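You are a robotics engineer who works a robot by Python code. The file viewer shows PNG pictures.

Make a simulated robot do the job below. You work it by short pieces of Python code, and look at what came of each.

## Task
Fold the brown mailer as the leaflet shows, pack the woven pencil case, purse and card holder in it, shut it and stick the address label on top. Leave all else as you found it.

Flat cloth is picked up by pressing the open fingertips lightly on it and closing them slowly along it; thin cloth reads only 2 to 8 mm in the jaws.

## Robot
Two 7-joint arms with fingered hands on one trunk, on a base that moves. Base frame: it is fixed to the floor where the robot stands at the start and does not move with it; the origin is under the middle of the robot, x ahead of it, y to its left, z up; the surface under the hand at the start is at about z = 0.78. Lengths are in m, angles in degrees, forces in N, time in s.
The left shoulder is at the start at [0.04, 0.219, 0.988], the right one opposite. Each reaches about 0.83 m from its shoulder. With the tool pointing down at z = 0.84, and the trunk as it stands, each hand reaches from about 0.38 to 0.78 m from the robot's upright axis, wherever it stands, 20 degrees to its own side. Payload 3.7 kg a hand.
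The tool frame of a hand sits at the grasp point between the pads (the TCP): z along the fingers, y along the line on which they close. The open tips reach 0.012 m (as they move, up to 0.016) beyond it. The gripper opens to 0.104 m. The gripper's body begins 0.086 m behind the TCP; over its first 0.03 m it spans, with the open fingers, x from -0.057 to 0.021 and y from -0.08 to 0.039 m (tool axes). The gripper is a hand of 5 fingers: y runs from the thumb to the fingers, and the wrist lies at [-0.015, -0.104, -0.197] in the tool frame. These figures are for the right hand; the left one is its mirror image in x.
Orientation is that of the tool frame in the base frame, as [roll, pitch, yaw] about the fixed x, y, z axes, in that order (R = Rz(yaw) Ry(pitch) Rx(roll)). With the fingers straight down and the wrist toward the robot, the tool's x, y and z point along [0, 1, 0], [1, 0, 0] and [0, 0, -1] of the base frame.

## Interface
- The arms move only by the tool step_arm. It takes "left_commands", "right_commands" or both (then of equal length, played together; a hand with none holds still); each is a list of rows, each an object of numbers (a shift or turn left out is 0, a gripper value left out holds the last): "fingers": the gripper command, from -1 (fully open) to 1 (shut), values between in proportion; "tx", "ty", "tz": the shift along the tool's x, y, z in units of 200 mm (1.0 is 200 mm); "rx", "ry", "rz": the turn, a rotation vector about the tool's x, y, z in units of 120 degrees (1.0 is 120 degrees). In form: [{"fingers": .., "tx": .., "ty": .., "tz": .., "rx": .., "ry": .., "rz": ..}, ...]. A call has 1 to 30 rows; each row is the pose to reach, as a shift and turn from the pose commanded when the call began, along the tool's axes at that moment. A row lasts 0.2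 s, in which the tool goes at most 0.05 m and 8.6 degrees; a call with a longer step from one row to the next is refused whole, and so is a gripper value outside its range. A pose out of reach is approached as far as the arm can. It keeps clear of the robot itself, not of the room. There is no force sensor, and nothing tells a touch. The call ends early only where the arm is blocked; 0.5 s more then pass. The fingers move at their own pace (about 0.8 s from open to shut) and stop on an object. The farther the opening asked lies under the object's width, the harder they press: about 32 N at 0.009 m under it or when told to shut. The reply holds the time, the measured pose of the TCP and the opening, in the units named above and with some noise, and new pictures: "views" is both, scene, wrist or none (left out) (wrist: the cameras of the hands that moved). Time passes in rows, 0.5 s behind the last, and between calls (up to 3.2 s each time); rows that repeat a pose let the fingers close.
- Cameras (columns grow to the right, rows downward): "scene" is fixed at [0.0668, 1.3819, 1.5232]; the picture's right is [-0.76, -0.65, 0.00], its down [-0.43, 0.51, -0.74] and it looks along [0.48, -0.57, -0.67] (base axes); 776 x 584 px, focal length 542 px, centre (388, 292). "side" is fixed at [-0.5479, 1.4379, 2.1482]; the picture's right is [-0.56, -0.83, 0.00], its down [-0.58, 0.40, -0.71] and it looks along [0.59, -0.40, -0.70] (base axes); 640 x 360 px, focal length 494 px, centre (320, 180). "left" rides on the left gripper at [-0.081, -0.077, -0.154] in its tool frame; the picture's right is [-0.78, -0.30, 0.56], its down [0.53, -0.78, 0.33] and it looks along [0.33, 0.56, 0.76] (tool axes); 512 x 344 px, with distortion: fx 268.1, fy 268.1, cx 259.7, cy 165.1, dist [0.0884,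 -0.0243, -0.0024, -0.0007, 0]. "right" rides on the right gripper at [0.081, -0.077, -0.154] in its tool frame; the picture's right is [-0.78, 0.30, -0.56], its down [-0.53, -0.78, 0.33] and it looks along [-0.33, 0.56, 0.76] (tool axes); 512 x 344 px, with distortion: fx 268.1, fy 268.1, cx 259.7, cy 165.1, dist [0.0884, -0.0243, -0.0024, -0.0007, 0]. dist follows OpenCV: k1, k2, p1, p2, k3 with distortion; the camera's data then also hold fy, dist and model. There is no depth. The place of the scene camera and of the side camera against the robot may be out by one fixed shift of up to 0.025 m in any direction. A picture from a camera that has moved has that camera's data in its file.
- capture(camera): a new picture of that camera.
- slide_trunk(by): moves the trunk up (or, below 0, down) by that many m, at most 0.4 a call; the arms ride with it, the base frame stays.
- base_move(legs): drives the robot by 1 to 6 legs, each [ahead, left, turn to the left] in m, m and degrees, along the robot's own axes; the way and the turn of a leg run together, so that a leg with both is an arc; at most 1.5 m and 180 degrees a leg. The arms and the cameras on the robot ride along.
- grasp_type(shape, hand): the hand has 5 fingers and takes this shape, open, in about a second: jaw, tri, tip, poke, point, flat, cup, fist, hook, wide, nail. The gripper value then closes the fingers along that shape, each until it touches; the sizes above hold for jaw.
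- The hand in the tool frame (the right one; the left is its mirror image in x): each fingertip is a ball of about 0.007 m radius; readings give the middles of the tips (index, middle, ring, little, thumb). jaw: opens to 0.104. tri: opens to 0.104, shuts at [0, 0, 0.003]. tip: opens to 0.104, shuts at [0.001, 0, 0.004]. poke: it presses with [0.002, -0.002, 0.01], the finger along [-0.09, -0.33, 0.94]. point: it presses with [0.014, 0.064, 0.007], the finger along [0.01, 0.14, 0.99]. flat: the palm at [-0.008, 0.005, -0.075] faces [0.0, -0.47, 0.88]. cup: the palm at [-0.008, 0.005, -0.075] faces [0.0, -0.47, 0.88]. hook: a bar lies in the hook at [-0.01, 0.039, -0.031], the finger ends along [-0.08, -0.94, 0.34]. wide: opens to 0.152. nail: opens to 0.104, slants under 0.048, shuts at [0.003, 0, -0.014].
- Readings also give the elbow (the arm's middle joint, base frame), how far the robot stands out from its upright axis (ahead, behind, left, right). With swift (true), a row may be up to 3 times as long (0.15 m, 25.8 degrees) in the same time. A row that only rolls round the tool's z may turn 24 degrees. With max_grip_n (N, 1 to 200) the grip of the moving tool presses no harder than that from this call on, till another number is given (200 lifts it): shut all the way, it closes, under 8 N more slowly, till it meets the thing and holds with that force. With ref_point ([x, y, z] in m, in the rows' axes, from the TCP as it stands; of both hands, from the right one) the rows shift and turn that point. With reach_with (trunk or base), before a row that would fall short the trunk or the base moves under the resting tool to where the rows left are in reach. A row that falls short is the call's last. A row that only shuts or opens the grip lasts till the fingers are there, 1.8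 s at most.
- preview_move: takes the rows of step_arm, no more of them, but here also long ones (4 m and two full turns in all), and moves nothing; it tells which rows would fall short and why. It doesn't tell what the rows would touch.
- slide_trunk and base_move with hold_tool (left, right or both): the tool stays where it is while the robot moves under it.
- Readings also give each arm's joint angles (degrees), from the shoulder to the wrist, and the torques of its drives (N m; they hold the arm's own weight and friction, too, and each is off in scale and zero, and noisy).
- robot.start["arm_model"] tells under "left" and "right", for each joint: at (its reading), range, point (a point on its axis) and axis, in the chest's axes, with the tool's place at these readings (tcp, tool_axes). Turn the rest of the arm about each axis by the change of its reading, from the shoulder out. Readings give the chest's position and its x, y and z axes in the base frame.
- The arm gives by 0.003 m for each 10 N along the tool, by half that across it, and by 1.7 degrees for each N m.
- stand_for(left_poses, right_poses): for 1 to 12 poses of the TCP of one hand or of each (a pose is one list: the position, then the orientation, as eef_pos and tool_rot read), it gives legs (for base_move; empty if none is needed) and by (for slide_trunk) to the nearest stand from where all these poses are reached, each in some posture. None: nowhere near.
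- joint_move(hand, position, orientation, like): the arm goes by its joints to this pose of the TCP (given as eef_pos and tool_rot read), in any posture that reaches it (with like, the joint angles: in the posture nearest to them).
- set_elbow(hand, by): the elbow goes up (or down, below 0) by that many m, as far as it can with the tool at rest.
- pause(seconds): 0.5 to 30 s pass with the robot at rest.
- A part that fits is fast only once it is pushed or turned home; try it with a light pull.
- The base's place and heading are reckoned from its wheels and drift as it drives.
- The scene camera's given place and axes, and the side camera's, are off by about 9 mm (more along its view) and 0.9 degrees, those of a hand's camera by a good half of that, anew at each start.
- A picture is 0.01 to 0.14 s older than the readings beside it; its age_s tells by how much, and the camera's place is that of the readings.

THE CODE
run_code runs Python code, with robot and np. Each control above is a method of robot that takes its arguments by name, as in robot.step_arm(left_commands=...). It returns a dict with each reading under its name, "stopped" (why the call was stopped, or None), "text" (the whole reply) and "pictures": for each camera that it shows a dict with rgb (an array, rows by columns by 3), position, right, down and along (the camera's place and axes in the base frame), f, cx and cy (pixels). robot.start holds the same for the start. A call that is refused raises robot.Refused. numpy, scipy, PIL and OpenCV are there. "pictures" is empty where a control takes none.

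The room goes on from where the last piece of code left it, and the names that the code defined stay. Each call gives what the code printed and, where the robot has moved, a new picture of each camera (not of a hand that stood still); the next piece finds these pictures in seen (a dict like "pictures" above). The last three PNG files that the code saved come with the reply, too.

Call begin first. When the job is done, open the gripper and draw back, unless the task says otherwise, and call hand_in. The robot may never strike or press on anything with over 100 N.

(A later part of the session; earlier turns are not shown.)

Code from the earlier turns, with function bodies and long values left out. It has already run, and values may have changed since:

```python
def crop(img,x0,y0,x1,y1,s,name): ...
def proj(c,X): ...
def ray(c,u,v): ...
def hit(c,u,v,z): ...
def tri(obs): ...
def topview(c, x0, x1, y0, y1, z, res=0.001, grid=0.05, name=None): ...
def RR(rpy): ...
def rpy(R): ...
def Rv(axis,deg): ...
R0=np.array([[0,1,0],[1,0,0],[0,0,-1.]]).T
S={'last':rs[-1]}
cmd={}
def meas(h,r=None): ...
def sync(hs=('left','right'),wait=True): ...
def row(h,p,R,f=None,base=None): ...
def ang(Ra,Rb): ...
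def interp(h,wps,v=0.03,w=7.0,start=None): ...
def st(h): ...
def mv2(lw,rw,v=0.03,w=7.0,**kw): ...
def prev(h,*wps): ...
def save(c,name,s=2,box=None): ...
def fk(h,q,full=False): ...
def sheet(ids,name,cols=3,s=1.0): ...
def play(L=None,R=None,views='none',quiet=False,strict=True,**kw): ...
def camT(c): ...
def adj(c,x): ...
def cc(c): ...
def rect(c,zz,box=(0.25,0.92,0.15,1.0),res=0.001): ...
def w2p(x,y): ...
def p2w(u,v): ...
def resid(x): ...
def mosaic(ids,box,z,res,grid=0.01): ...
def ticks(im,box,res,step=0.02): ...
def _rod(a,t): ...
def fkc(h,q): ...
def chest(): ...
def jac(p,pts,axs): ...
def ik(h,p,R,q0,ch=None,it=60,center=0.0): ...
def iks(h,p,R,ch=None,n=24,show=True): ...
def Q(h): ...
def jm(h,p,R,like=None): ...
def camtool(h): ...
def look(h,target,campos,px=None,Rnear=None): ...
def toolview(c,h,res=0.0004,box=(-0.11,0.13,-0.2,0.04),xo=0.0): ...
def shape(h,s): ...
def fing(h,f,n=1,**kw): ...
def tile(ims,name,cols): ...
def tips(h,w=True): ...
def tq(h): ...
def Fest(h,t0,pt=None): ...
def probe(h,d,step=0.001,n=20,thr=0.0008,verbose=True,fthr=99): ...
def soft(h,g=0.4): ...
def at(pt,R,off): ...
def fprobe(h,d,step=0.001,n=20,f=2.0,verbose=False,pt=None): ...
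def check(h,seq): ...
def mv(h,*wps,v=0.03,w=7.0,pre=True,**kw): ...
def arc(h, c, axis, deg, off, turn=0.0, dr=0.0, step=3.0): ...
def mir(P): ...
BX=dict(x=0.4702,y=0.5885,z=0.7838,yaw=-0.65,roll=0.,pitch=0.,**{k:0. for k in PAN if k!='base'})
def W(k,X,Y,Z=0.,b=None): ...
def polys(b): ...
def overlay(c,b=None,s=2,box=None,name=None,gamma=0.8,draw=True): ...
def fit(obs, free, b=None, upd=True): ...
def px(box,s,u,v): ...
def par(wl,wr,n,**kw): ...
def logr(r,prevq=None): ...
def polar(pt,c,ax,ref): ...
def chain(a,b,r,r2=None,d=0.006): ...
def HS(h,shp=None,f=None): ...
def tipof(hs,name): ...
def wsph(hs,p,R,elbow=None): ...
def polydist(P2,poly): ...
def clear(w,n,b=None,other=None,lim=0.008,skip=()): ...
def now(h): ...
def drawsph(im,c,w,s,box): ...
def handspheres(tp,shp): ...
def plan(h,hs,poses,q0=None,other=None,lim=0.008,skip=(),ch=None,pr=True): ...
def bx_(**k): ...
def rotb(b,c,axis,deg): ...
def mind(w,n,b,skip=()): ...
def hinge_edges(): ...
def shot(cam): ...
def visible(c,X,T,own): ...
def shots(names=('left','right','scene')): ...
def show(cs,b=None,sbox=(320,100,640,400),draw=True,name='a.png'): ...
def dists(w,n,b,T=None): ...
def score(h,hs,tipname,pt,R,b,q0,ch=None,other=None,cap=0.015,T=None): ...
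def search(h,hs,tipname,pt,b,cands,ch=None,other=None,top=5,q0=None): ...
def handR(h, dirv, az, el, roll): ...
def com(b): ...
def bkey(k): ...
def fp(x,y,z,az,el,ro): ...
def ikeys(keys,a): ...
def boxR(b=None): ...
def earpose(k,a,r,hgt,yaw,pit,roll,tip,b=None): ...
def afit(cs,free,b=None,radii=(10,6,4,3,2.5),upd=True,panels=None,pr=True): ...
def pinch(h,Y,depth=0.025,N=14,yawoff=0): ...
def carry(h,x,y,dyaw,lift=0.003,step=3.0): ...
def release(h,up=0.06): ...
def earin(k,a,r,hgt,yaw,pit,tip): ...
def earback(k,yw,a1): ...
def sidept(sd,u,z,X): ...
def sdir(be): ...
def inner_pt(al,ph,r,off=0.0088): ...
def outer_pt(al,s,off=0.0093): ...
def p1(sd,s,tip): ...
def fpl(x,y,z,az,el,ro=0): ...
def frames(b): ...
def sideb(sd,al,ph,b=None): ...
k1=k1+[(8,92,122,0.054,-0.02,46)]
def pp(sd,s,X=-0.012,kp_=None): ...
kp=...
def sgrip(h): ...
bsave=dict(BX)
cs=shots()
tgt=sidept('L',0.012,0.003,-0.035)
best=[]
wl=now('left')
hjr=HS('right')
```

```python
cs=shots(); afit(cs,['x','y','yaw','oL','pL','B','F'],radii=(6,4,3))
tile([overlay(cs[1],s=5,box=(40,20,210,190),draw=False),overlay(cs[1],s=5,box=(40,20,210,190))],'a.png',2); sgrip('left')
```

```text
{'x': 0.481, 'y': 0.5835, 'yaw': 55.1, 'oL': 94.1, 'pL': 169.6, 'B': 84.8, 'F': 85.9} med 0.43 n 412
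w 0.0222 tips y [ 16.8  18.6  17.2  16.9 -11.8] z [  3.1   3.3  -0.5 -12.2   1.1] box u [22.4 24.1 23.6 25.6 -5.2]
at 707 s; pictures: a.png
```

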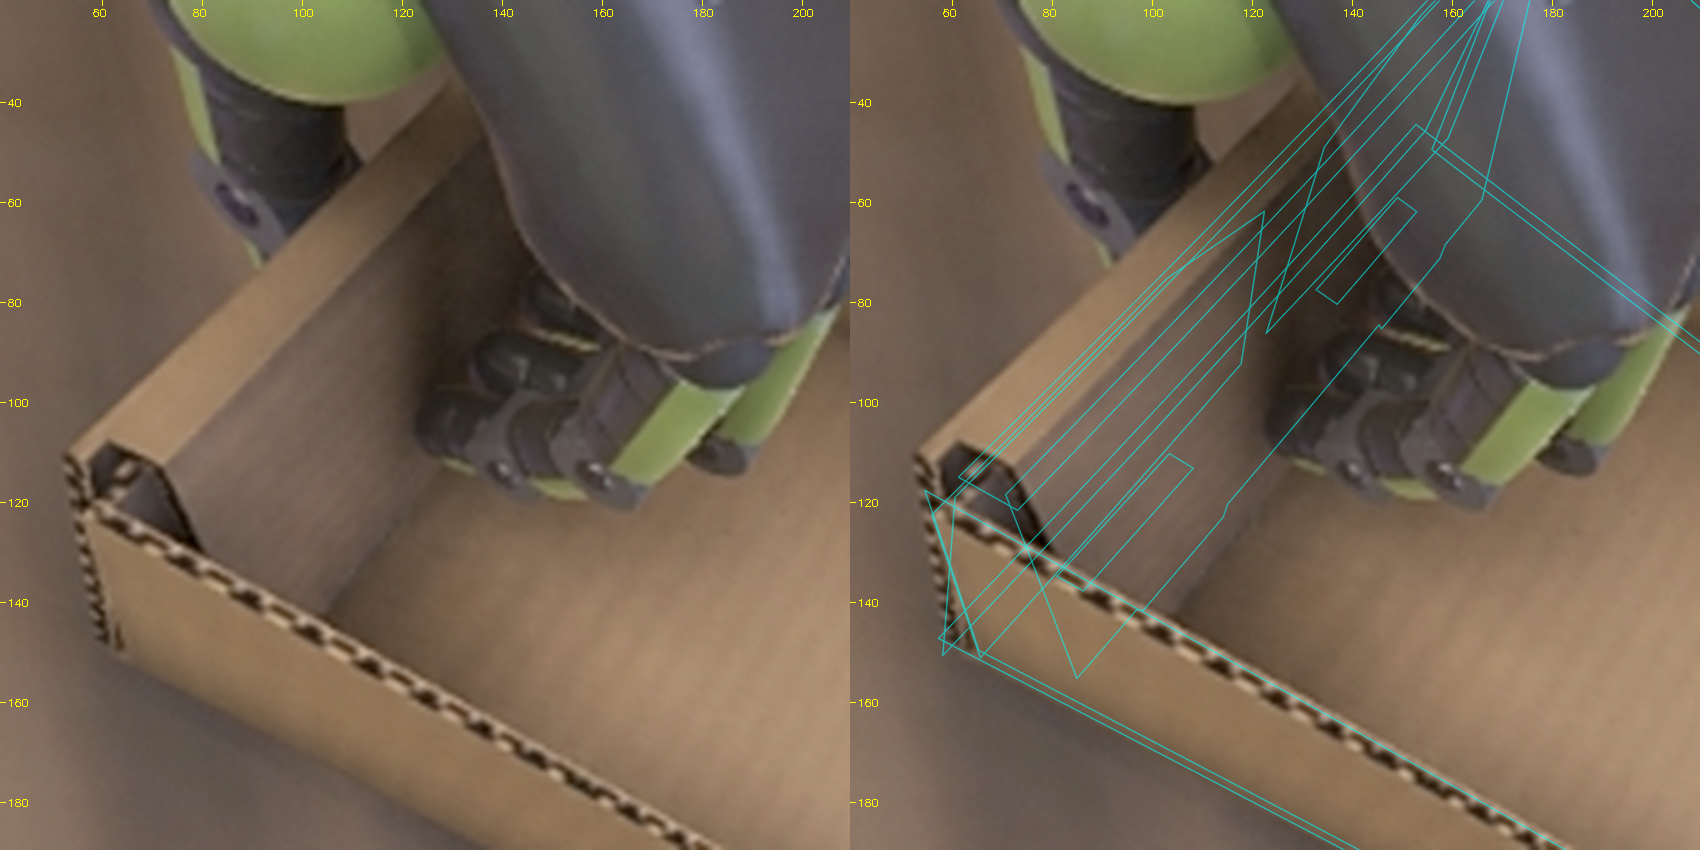

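```python
for i in range(3):
    fing('left',1,3,max_grip_n=200); sgrip('left')
cs=shots(); tile([overlay(cs[1],s=5,box=(40,20,210,190),draw=False),overlay(cs[0],s=5,box=(210,110,380,280),draw=False)],'a.png',2)
```

```text
w 0.0152 tips y [12.6 13.1 14.3 12.5 -6.5] z [  1.3   2.9  -1.  -12.4   0. ] box u [17.6 17.8 19.8 20.4 -0.8]
w 0.0123 tips y [11.1 12.8 14.3 12.5 -7.5] z [  2.8   2.   -1.  -12.4   1.4] box u [14.3 16.1 18.2 18.8 -3.6]
w 0.0127 tips y [11.3 11.3 12.6 10.8 -8.1] z [  1.6   2.5  -0.7 -12.8   1.5] box u [14.9 14.8 16.8 17.6 -4. ]
at 712 s; pictures: scene, left, side, a.png
```

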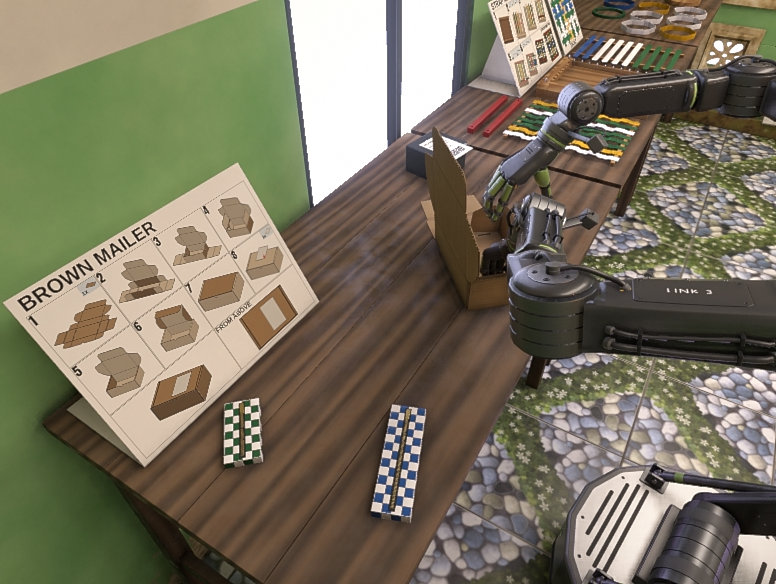

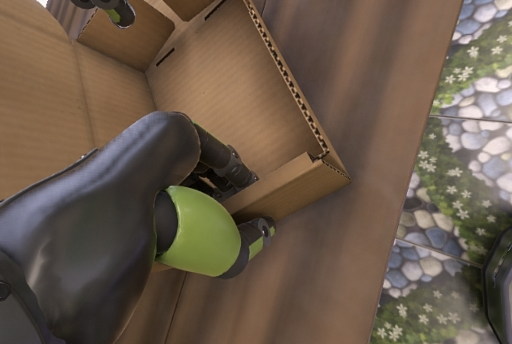

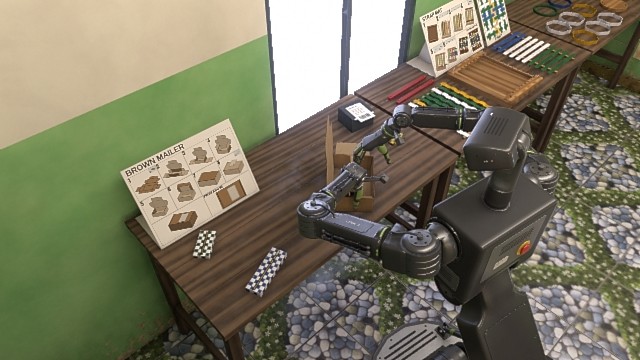

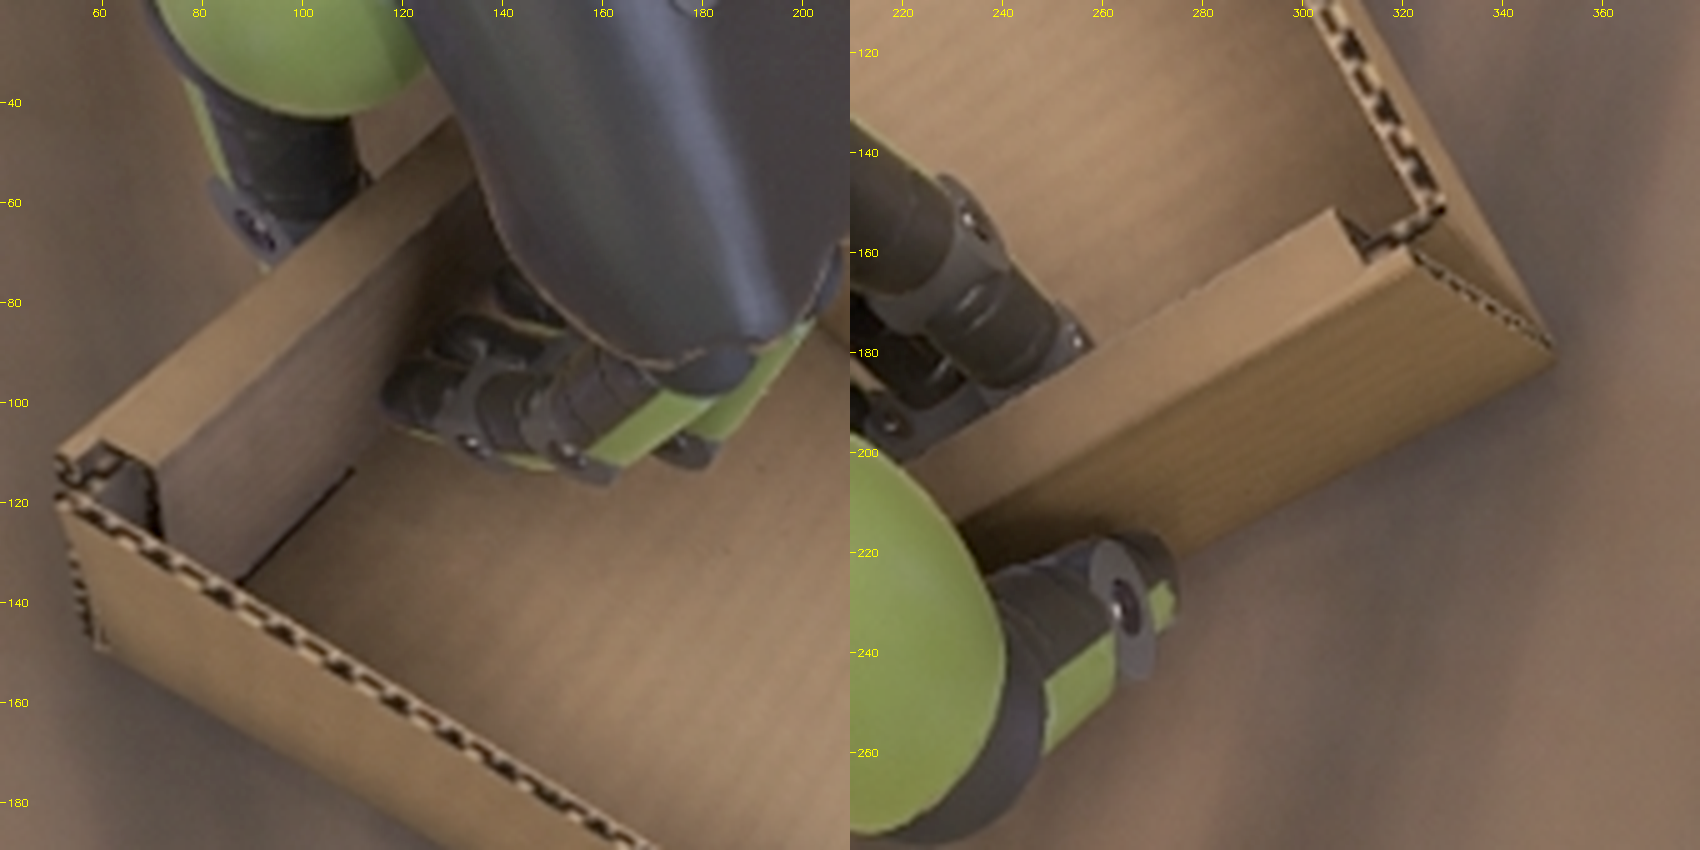

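```python
import inspect
print(BX)
print(k1); print(kp)
st('left'); st('right')
```

```text
{'x': 0.48103618862923664, 'y': 0.5835400514001038, 'z': 0.7838, 'yaw': 55.06778877799815, 'roll': 0.0, 'pitch': 0.0, 'F': 85.94025969279679, 'B': 84.80946586169861, 'lid': 0, 'tuck': 0.0, 'eFL': 90, 'eBL': 90, 'wL': 0.0, 'oL': 94.09478679950371, 'sL': 14, 'iL': -6.6519227296534496, 'eFR': 86.33658837282698, 'eBR': 81.72661192685815, 'wR': 0.0, 'oR': 0.0, 'sR': 0.0, 'iR': 0.0, 'pL': 169.56296489514278, 'pR': 0, 'dL': 0, 'dR': 0}
[(0, -3, 0, 0.045, -0.035, -4), (1, 0, 0, 0.045, -0.035, -4), (2, 20, 14, 0.046, -0.035, -4), (3, 45, 28, 0.047, -0.03, 0), (4, 70, 44, 0.048, -0.025, 10), (5, 90, 56, 0.05, -0.02, 25), (6, 90, 80, 0.052, -0.02, 35), (7, 90, 100, 0.052, -0.02, 42), (8, 92, 122, 0.054, -0.02, 46)]
[(0, 73, 78, 0.06, 0.052, 0.012), (1, 73, 78, 0.06, 0.052, 0.0), (2, 85, 88, 0.06, 0.052, 0), (3, 87, 122, 0.058, 0.047, 0), (4, 87, 153, 0.055, 0.036, 0), (5, 88, 182, 0.053, 0.026, 0)]
left pos [0.3803 0.6372 0.8124] rot [-168.     0.2   54.8] err mm [-1.4 -3.2  3.8] deg 0.4 w 0.0127 q [78, 26, -98, 89, 64, -55, 36]
right pos [0.456  0.5046 0.8978] rot [-175.6   -0.1  145. ] err mm [-0.1 -0.5 -0.6] deg 0.4 w 0.0968 q [83, 30, -89, 75, 92, -54, -13]
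at 712 s; pictures: none, as the robot has not moved
```

```python
cs0=shots()
fing('left',0.7,3,max_grip_n=200); sgrip('left')
cs1=shots()
fing('left',0.35,3); sgrip('left')
cs2=shots()
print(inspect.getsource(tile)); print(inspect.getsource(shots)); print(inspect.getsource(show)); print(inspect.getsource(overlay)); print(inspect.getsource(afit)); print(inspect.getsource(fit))
tile([cs0['right']['rgb'],cs1['right']['rgb'],cs2['right']['rgb']],'rel.png',3)
```

```text
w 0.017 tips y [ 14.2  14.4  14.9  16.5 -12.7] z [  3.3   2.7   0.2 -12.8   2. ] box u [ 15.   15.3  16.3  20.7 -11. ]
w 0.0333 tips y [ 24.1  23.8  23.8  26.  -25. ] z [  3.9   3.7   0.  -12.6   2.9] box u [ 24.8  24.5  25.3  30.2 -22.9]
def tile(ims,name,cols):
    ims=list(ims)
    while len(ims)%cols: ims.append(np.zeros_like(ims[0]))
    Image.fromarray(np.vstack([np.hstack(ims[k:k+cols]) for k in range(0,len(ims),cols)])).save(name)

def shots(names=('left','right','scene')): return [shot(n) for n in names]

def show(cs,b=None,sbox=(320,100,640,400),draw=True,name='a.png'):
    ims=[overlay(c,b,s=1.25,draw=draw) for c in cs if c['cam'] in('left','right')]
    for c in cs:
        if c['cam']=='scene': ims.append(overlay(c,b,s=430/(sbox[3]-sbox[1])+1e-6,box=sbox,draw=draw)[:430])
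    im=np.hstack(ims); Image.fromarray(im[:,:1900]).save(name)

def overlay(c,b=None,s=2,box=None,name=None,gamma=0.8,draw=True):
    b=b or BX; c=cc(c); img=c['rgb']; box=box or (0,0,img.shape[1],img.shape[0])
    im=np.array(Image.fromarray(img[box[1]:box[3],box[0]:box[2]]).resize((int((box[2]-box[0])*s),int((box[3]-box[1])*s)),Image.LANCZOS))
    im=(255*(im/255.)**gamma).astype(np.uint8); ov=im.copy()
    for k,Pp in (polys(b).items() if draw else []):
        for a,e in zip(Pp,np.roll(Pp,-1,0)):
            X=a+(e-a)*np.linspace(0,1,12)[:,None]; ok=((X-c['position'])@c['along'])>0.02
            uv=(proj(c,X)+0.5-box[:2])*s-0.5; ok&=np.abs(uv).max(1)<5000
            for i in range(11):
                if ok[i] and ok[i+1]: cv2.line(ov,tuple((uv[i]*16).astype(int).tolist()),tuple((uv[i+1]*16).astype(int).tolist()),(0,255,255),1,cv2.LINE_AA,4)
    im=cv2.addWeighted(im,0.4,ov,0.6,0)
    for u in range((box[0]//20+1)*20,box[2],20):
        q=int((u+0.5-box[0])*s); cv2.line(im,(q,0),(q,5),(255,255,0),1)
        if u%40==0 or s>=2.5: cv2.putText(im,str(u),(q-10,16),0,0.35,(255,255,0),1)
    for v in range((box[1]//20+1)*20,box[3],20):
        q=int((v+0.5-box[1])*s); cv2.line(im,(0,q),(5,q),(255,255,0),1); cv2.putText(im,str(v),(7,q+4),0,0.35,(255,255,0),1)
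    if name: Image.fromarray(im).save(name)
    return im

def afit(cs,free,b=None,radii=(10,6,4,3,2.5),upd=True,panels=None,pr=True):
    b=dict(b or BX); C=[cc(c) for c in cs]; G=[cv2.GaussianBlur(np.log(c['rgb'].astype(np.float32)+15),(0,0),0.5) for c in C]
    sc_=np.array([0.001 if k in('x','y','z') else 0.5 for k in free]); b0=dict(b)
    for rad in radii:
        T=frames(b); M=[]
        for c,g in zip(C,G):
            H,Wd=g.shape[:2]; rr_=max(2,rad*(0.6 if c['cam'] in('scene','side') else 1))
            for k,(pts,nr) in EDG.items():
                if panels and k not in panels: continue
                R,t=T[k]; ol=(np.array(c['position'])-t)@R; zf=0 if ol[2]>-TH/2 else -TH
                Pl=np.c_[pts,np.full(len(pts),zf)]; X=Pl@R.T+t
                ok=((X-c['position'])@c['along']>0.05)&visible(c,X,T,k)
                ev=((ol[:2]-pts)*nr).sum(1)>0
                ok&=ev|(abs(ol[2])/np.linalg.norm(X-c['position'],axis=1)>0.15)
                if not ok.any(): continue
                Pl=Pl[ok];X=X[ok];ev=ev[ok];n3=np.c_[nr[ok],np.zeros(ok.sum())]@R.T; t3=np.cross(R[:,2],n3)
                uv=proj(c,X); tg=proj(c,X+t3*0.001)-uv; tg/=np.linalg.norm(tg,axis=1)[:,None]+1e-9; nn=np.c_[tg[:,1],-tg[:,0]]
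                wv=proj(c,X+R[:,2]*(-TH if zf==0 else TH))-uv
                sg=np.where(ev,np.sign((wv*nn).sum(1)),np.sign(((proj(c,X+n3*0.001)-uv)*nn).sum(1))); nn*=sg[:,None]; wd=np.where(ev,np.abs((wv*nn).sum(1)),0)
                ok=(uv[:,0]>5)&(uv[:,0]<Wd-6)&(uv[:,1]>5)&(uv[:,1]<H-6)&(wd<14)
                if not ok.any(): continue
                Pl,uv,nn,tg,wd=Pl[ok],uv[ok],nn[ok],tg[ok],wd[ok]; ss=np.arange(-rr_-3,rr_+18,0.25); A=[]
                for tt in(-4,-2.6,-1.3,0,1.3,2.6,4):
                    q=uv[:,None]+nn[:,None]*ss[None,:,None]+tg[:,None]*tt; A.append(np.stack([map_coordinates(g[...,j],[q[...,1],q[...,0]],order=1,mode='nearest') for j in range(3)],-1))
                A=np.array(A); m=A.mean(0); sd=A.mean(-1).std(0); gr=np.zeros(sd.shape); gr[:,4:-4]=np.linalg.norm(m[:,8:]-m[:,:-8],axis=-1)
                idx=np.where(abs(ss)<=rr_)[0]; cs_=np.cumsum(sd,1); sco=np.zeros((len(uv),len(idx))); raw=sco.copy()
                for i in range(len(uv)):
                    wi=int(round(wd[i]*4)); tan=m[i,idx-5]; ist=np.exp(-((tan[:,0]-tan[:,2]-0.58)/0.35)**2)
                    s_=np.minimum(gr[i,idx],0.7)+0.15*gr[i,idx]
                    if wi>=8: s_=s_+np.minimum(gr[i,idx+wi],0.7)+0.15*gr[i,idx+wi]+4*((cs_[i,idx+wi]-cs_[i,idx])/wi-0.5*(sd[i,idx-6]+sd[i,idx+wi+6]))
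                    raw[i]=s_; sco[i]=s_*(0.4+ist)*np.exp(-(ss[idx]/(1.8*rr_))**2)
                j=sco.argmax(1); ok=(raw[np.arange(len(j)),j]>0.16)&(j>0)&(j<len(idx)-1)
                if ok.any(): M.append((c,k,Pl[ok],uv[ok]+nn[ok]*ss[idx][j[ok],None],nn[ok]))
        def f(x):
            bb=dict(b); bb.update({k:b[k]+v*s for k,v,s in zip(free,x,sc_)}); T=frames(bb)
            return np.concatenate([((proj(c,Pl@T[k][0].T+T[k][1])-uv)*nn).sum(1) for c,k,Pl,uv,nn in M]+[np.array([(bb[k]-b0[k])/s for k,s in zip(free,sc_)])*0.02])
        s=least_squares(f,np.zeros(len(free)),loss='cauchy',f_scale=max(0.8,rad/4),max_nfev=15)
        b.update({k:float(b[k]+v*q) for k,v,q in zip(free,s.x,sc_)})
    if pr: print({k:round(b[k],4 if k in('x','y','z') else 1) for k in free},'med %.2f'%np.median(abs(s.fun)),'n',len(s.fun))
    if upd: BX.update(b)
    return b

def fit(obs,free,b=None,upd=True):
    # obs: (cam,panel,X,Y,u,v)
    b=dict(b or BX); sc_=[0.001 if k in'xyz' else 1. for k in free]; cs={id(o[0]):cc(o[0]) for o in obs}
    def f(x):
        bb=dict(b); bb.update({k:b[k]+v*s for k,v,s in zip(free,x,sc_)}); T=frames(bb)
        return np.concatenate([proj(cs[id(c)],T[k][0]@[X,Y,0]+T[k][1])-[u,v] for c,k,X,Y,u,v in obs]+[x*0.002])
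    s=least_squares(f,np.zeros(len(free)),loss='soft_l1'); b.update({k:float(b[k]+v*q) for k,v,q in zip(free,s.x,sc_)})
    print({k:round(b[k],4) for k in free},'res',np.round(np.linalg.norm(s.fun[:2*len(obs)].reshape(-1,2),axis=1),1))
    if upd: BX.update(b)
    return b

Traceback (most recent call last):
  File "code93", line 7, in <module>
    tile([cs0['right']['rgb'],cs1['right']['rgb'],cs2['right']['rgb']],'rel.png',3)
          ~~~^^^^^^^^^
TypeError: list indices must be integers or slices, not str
at 717 s; pictures: scene, left, side
```

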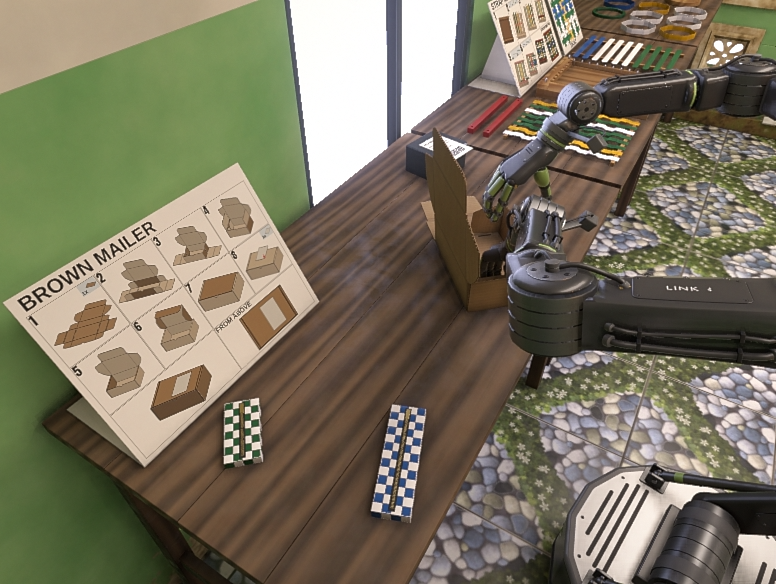

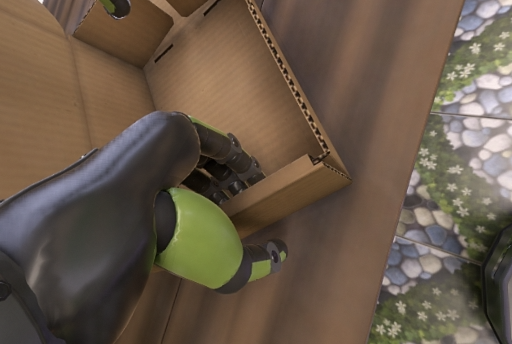

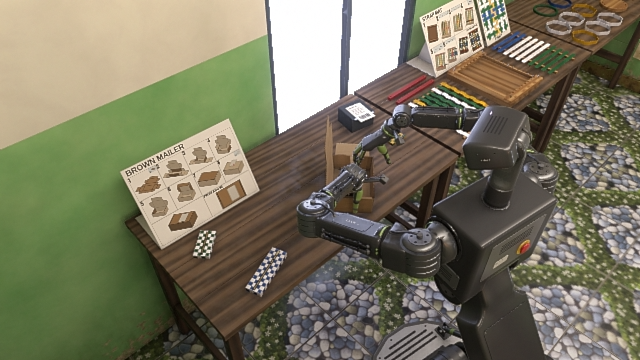

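```python
tile([cs0[1]['rgb'],cs1[1]['rgb'],cs2[1]['rgb']],'rel.png',3)
```

```text
at 717 s; pictures: rel.png
```

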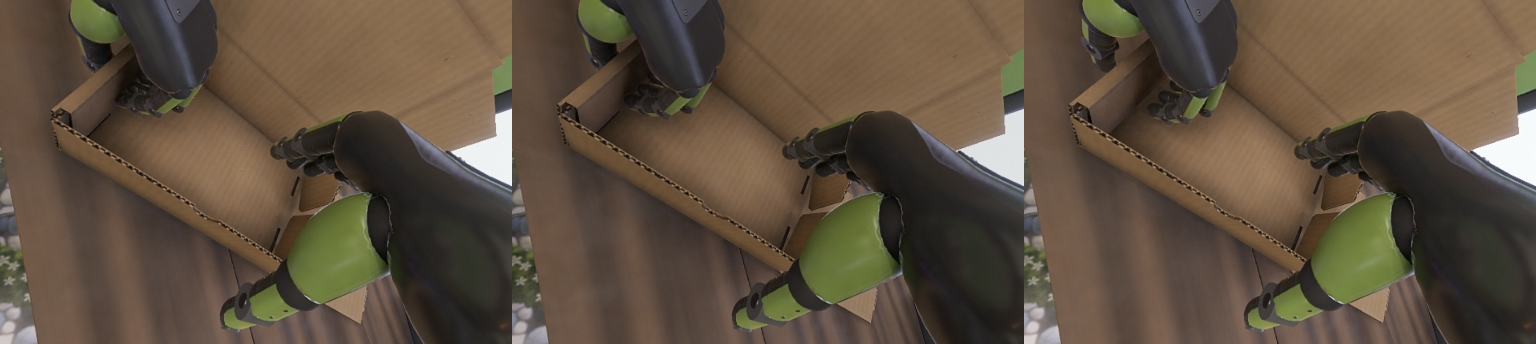

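```python
ims=[overlay(c[1],s=4,box=(40,20,190,180),draw=False,gamma=0.55) for c in (cs0,cs1,cs2)]
tile(ims,'rel.png',3)
ims=[overlay(c[0],s=3,box=(170,100,380,270),draw=False,gamma=0.6) for c in (cs0,cs1,cs2)]
tile(ims,'rel2.png',3)
```

```text
at 717 s; pictures: rel.png, rel2.png
```

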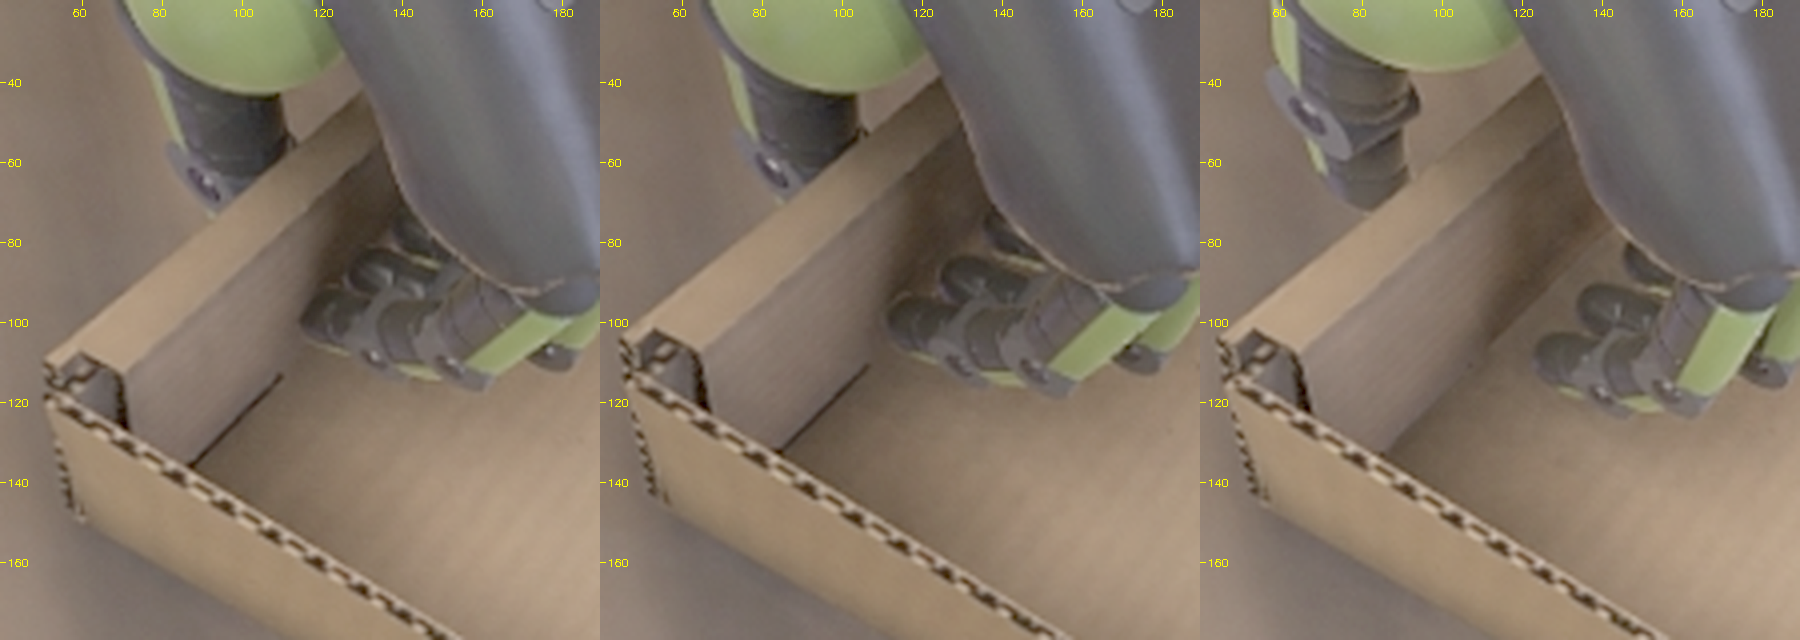

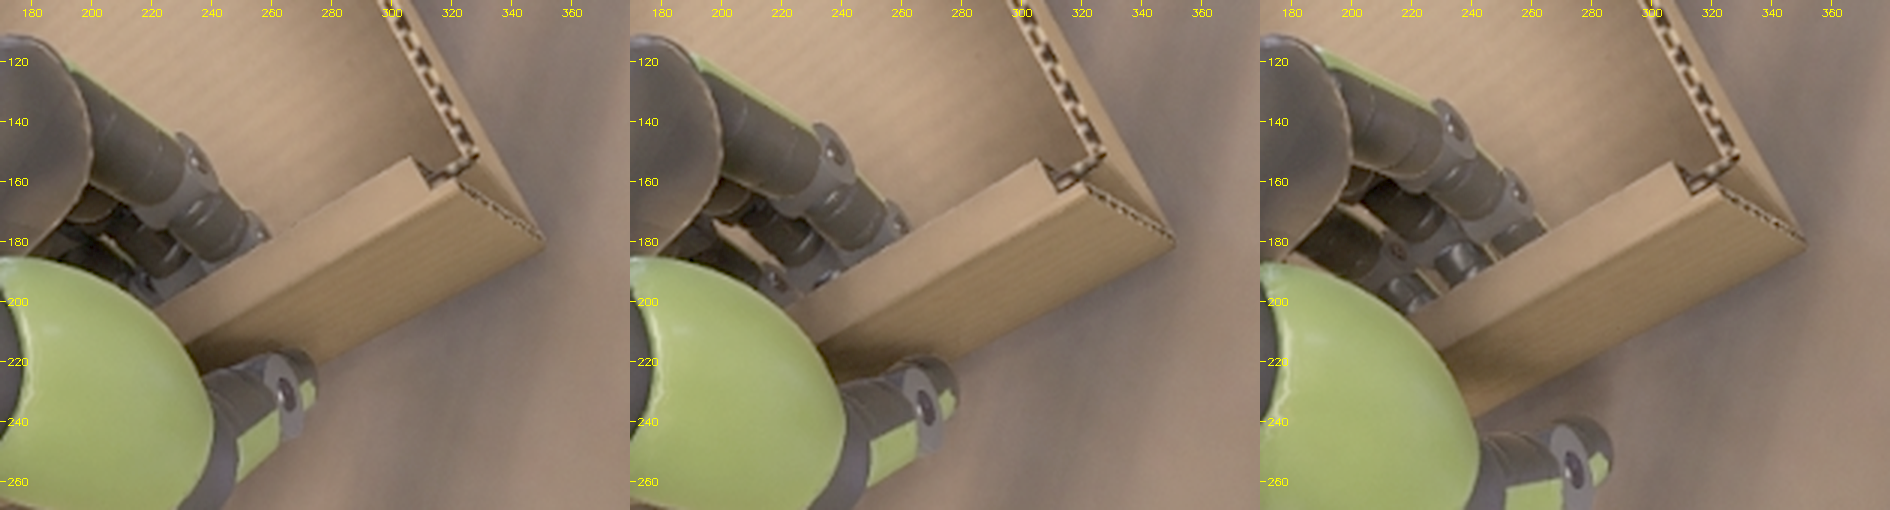

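```python
fing('left',0.1,2); sync()
p,R=cmd['left']
mv('left',(p+[0,0,0.085],None),v=0.02,quiet=True)
cs=shots()
BX.update(oL=91,pL=179,yaw=52)
show(cs,BX)
```

```text
at 722 s; pictures: scene, left, side, a.png
```

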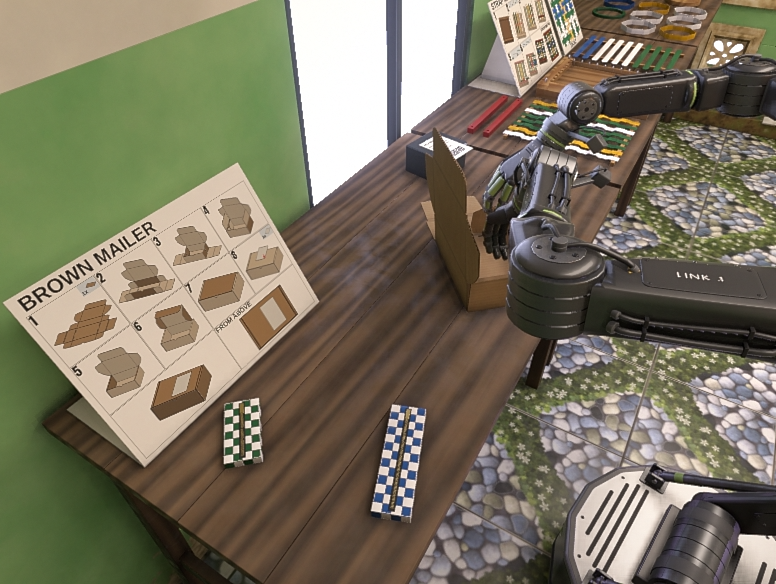

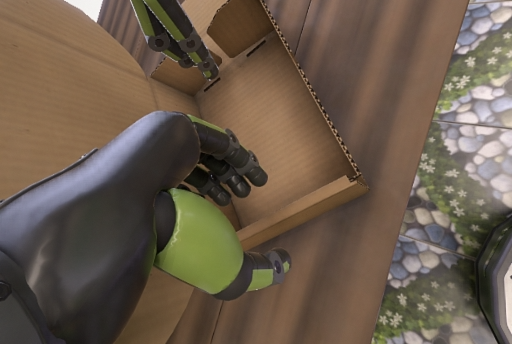

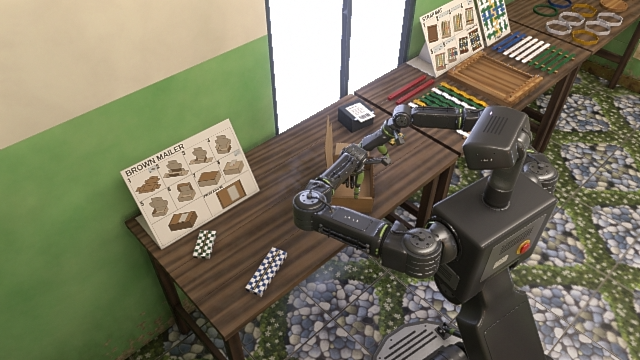

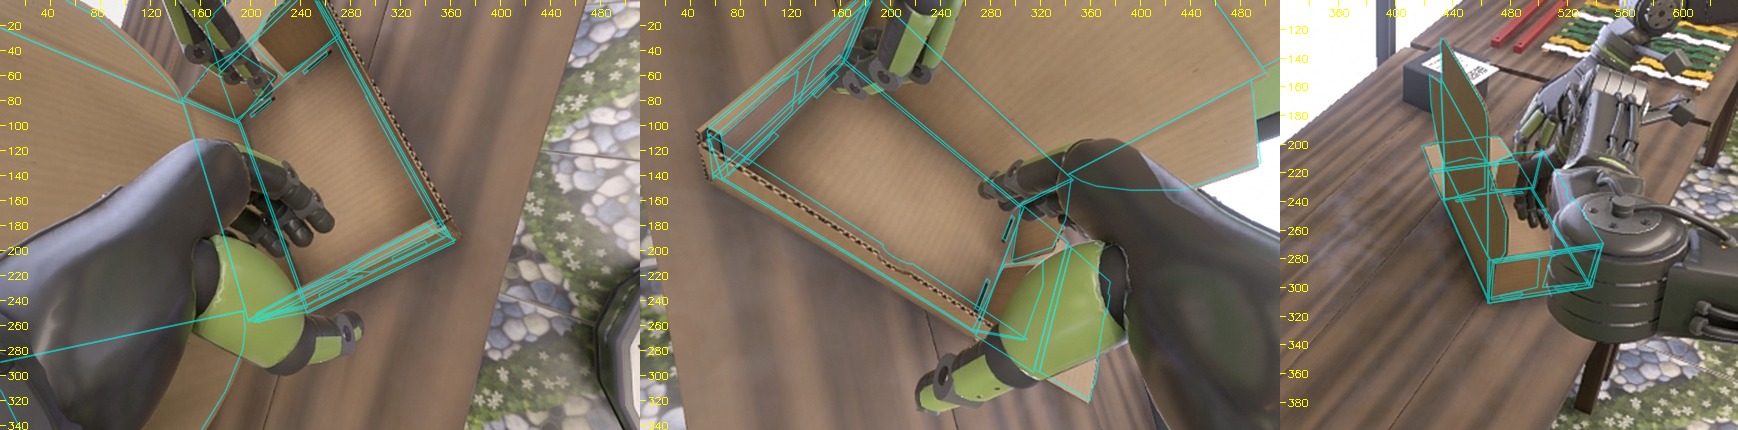

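```python
BX.update(yaw=54.5,x=0.479,y=0.582,oL=91,pL=178)
afit(cs,['x','y','yaw','F','B','oL','pL','lid','eFR','eBR'],radii=(6,4,3,2.5))
show(cs,BX)
print(S['last'].keys())
```

```text
{'x': 0.4766, 'y': 0.5809, 'yaw': 52.1, 'F': 85.3, 'B': 85.6, 'oL': 94.6, 'pL': 178.0, 'lid': -1.2, 'eFR': 86.3, 'eBR': 79.5} med 0.39 n 466
dict_keys(['stopped', 'text', 't', 'left_eef_pos', 'left_tool_rot', 'left_grip_width', 'left_shape', 'left_fingertips', 'left_joint angles', 'left_joint torques', 'left_elbow', 'right_eef_pos', 'right_tool_rot', 'right_grip_width', 'right_shape', 'right_fingertips', 'right_joint angles', 'right_joint torques', 'right_elbow', "left joints allow a turn about the tool's z of", 'trunk travel left (down, up)', 'robot x, y, heading', 'stands out', 'chest position', 'chest axes', 'pictures'])
at 722 s; pictures: a.png
```

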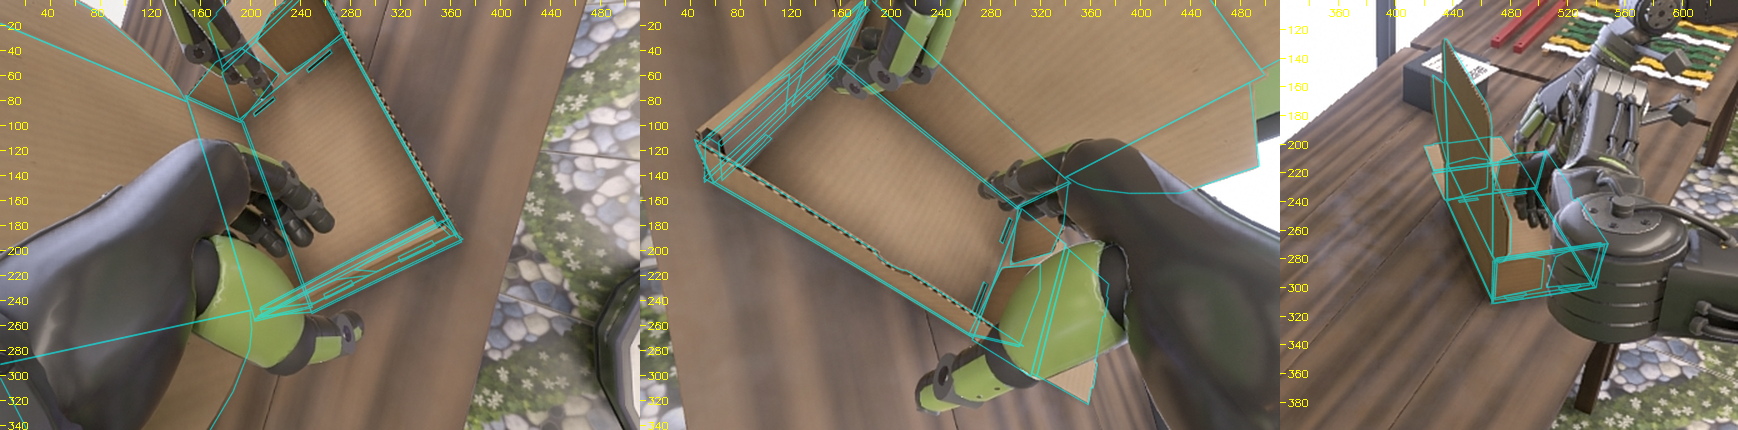

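```python
BX.update(oL=91.5,pL=177)
sync()
RL=Rv('z',-35)@R0
mv('left',(cmd['left'][0]+[-0.01,0.01,0.04],None),([0.30,0.82,0.98],RL,0.0),v=0.04,quiet=True); st('left')
Rg=boxR()@Rv('y',BX['F']-90)@R0; pg=W('F',-0.1492+0.025,0.0,-0.00175)
hs=HS('right','jaw',0.0)
plan('right',hs,[(cmd['right'][0],cmd['right'][1]),(pg+[0,0,0.07],Rg),(pg,Rg)],other=now('left'))
cB=np.array([BX['x'],BX['y'],0.78]); cT=np.array([0.46,0.63,0.78])
ps=[]
for s in np.linspace(0,1,5):
    d=-62*s; ps.append((cB+(cT-cB)*s+Rv('z',d)@(pg-cB),Rv('z',d)@Rg,dict(BX,x=(cB+(cT-cB)*s)[0],y=(cB+(cT-cB)*s)[1],yaw=BX['yaw']+d)))
plan('right',hs,ps,other=now('left'),q0=S['qplan']);
```

```text
left pos [0.2983 0.8198 0.9814] rot [180.    0.1  54.8] err mm [-1.7 -0.2  1.4] deg 0.2 w 0.0511 q [90, 74, -88, 126, 79, -57, 21]
0 [0.456 0.505 0.898] ik ok m52 [76, 29, -79, 74, 85, -59, -14] {}
1 [0.429 0.52  0.903] ik ok m55 [70, 36, -74, 89, 75, -52, -3] {}
2 [0.429 0.52  0.833] ik ok m57 [61, 34, -72, 84, 71, -46, -7] {}
0 [0.429 0.52  0.833] ik ok m56 [59, 33, -70, 84, 70, -48, -8] {}
1 [0.41  0.547 0.833] ik ok m50 [56, 31, -70, 94, 45, -54, 25] {}
2 [0.396 0.578 0.833] ik ok m45 [54, 25, -71, 99, 27, -67, 49] {}
3 [0.387 0.61  0.833] ik ok m34 [57, 16, -77, 96, 19, -81, 70] {}
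4 [0.384 0.643 0.833] ik ok m25 [65, 6, -87, 88, 23, -90, 91] {'other index2:cam': 23}
at 727 s; pictures: scene, left, side
```

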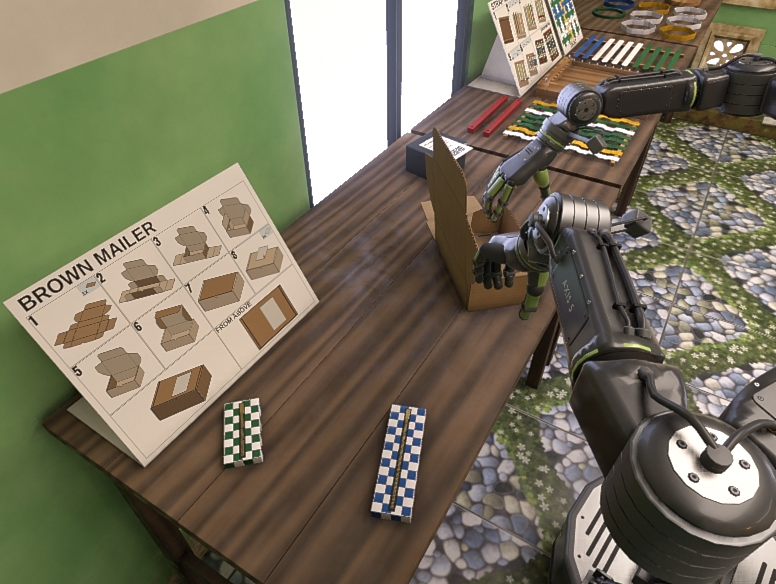

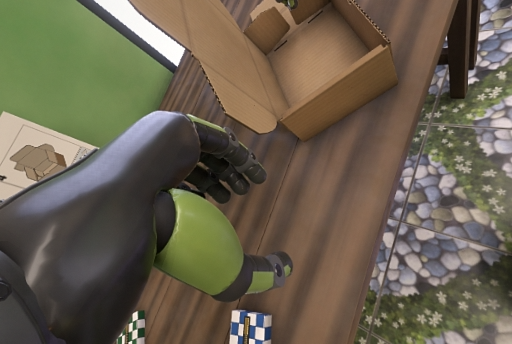

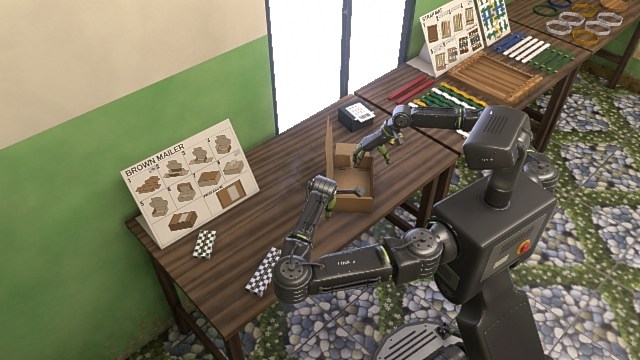

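```python
mv('left',([0.29,0.87,0.99],RL),v=0.04,quiet=True)
mv('right',(pg+[0,0,0.07],Rg,0.0),v=0.025,quiet=True)
pinch('right',0.0,N=18)
carry('right',0.46,0.635,-52)
cs=shots(); show(cs,BX); st('right')
```

```text
right pinched 0.0064
right pos [0.3826 0.6354 0.8342] rot [175.1  -0.1  89.8] err mm [0.2 0.5 1.4] deg 0.4 w 0.0052 q [64, 11, -86, 93, 23, -84, 83]
right pos [0.3826 0.6354 0.8342] rot [175.1  -0.1  89.8] err mm [0.2 0.5 1.4] deg 0.4 w 0.0052 q [64, 11, -86, 93, 23, -84, 83]
at 741 s; pictures: scene, right, left, side, a.png
```

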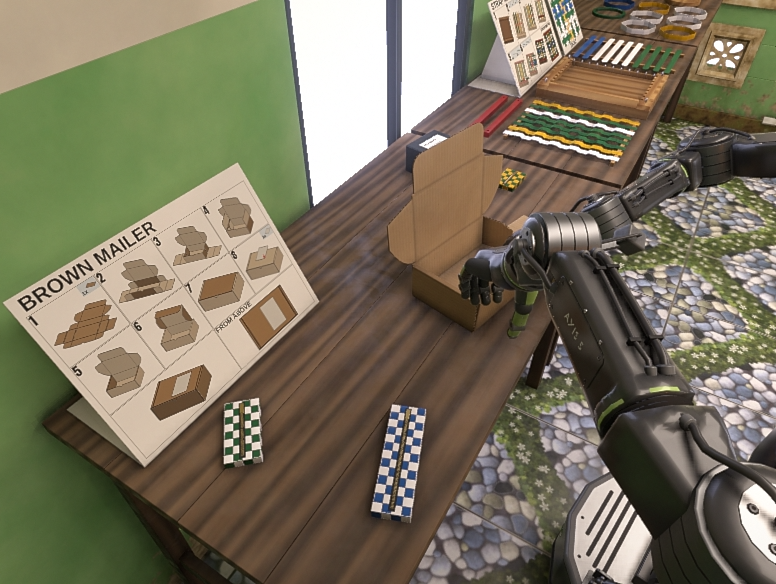

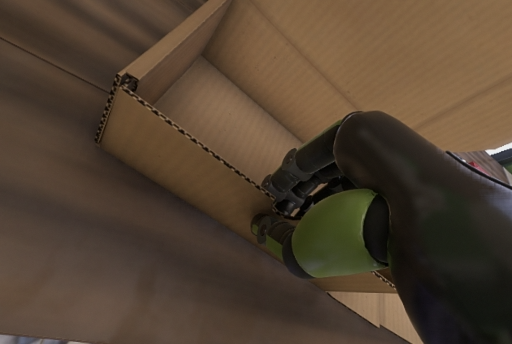

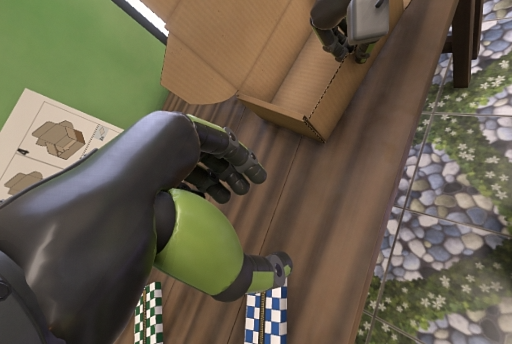

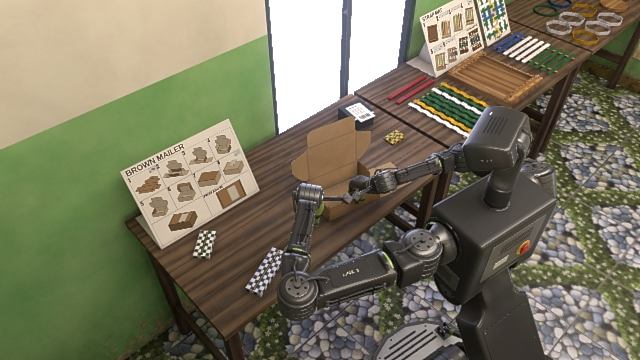

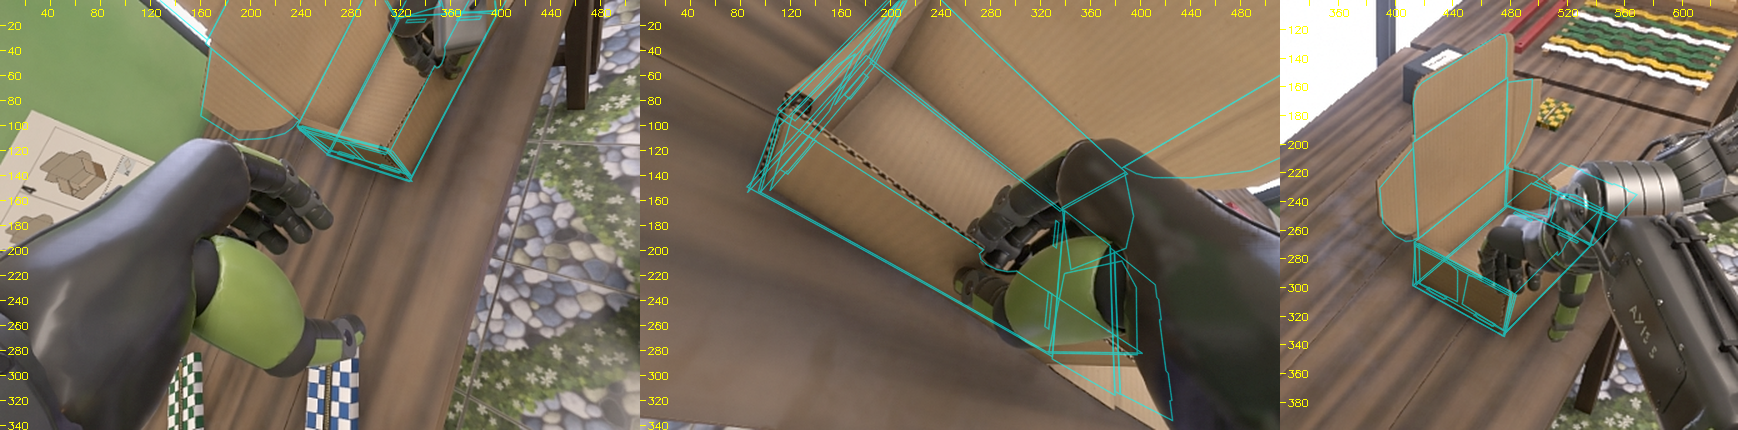

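```python
release('right',0.07)
mv('right',([0.33,0.42,0.97],Rv('z',25)@R0,0.0),v=0.04,quiet=True); st('right')
cs=shots(); afit(cs,['x','y','yaw','F','B','lid']); show(cs,BX)
```

```text
right pos [0.3304 0.4187 0.9699] rot [179.7  -0.2 114.7] err mm [ 0.4 -1.3 -0.1] deg 0.5 w 0.0513 q [74, 59, -71, 123, 63, -69, 40]
{'x': 0.4589, 'y': 0.6307, 'yaw': -3.3, 'F': 85.3, 'B': 85.2, 'lid': -1.1} med 0.27 n 484
at 747 s; pictures: scene, right, side, a.png
```

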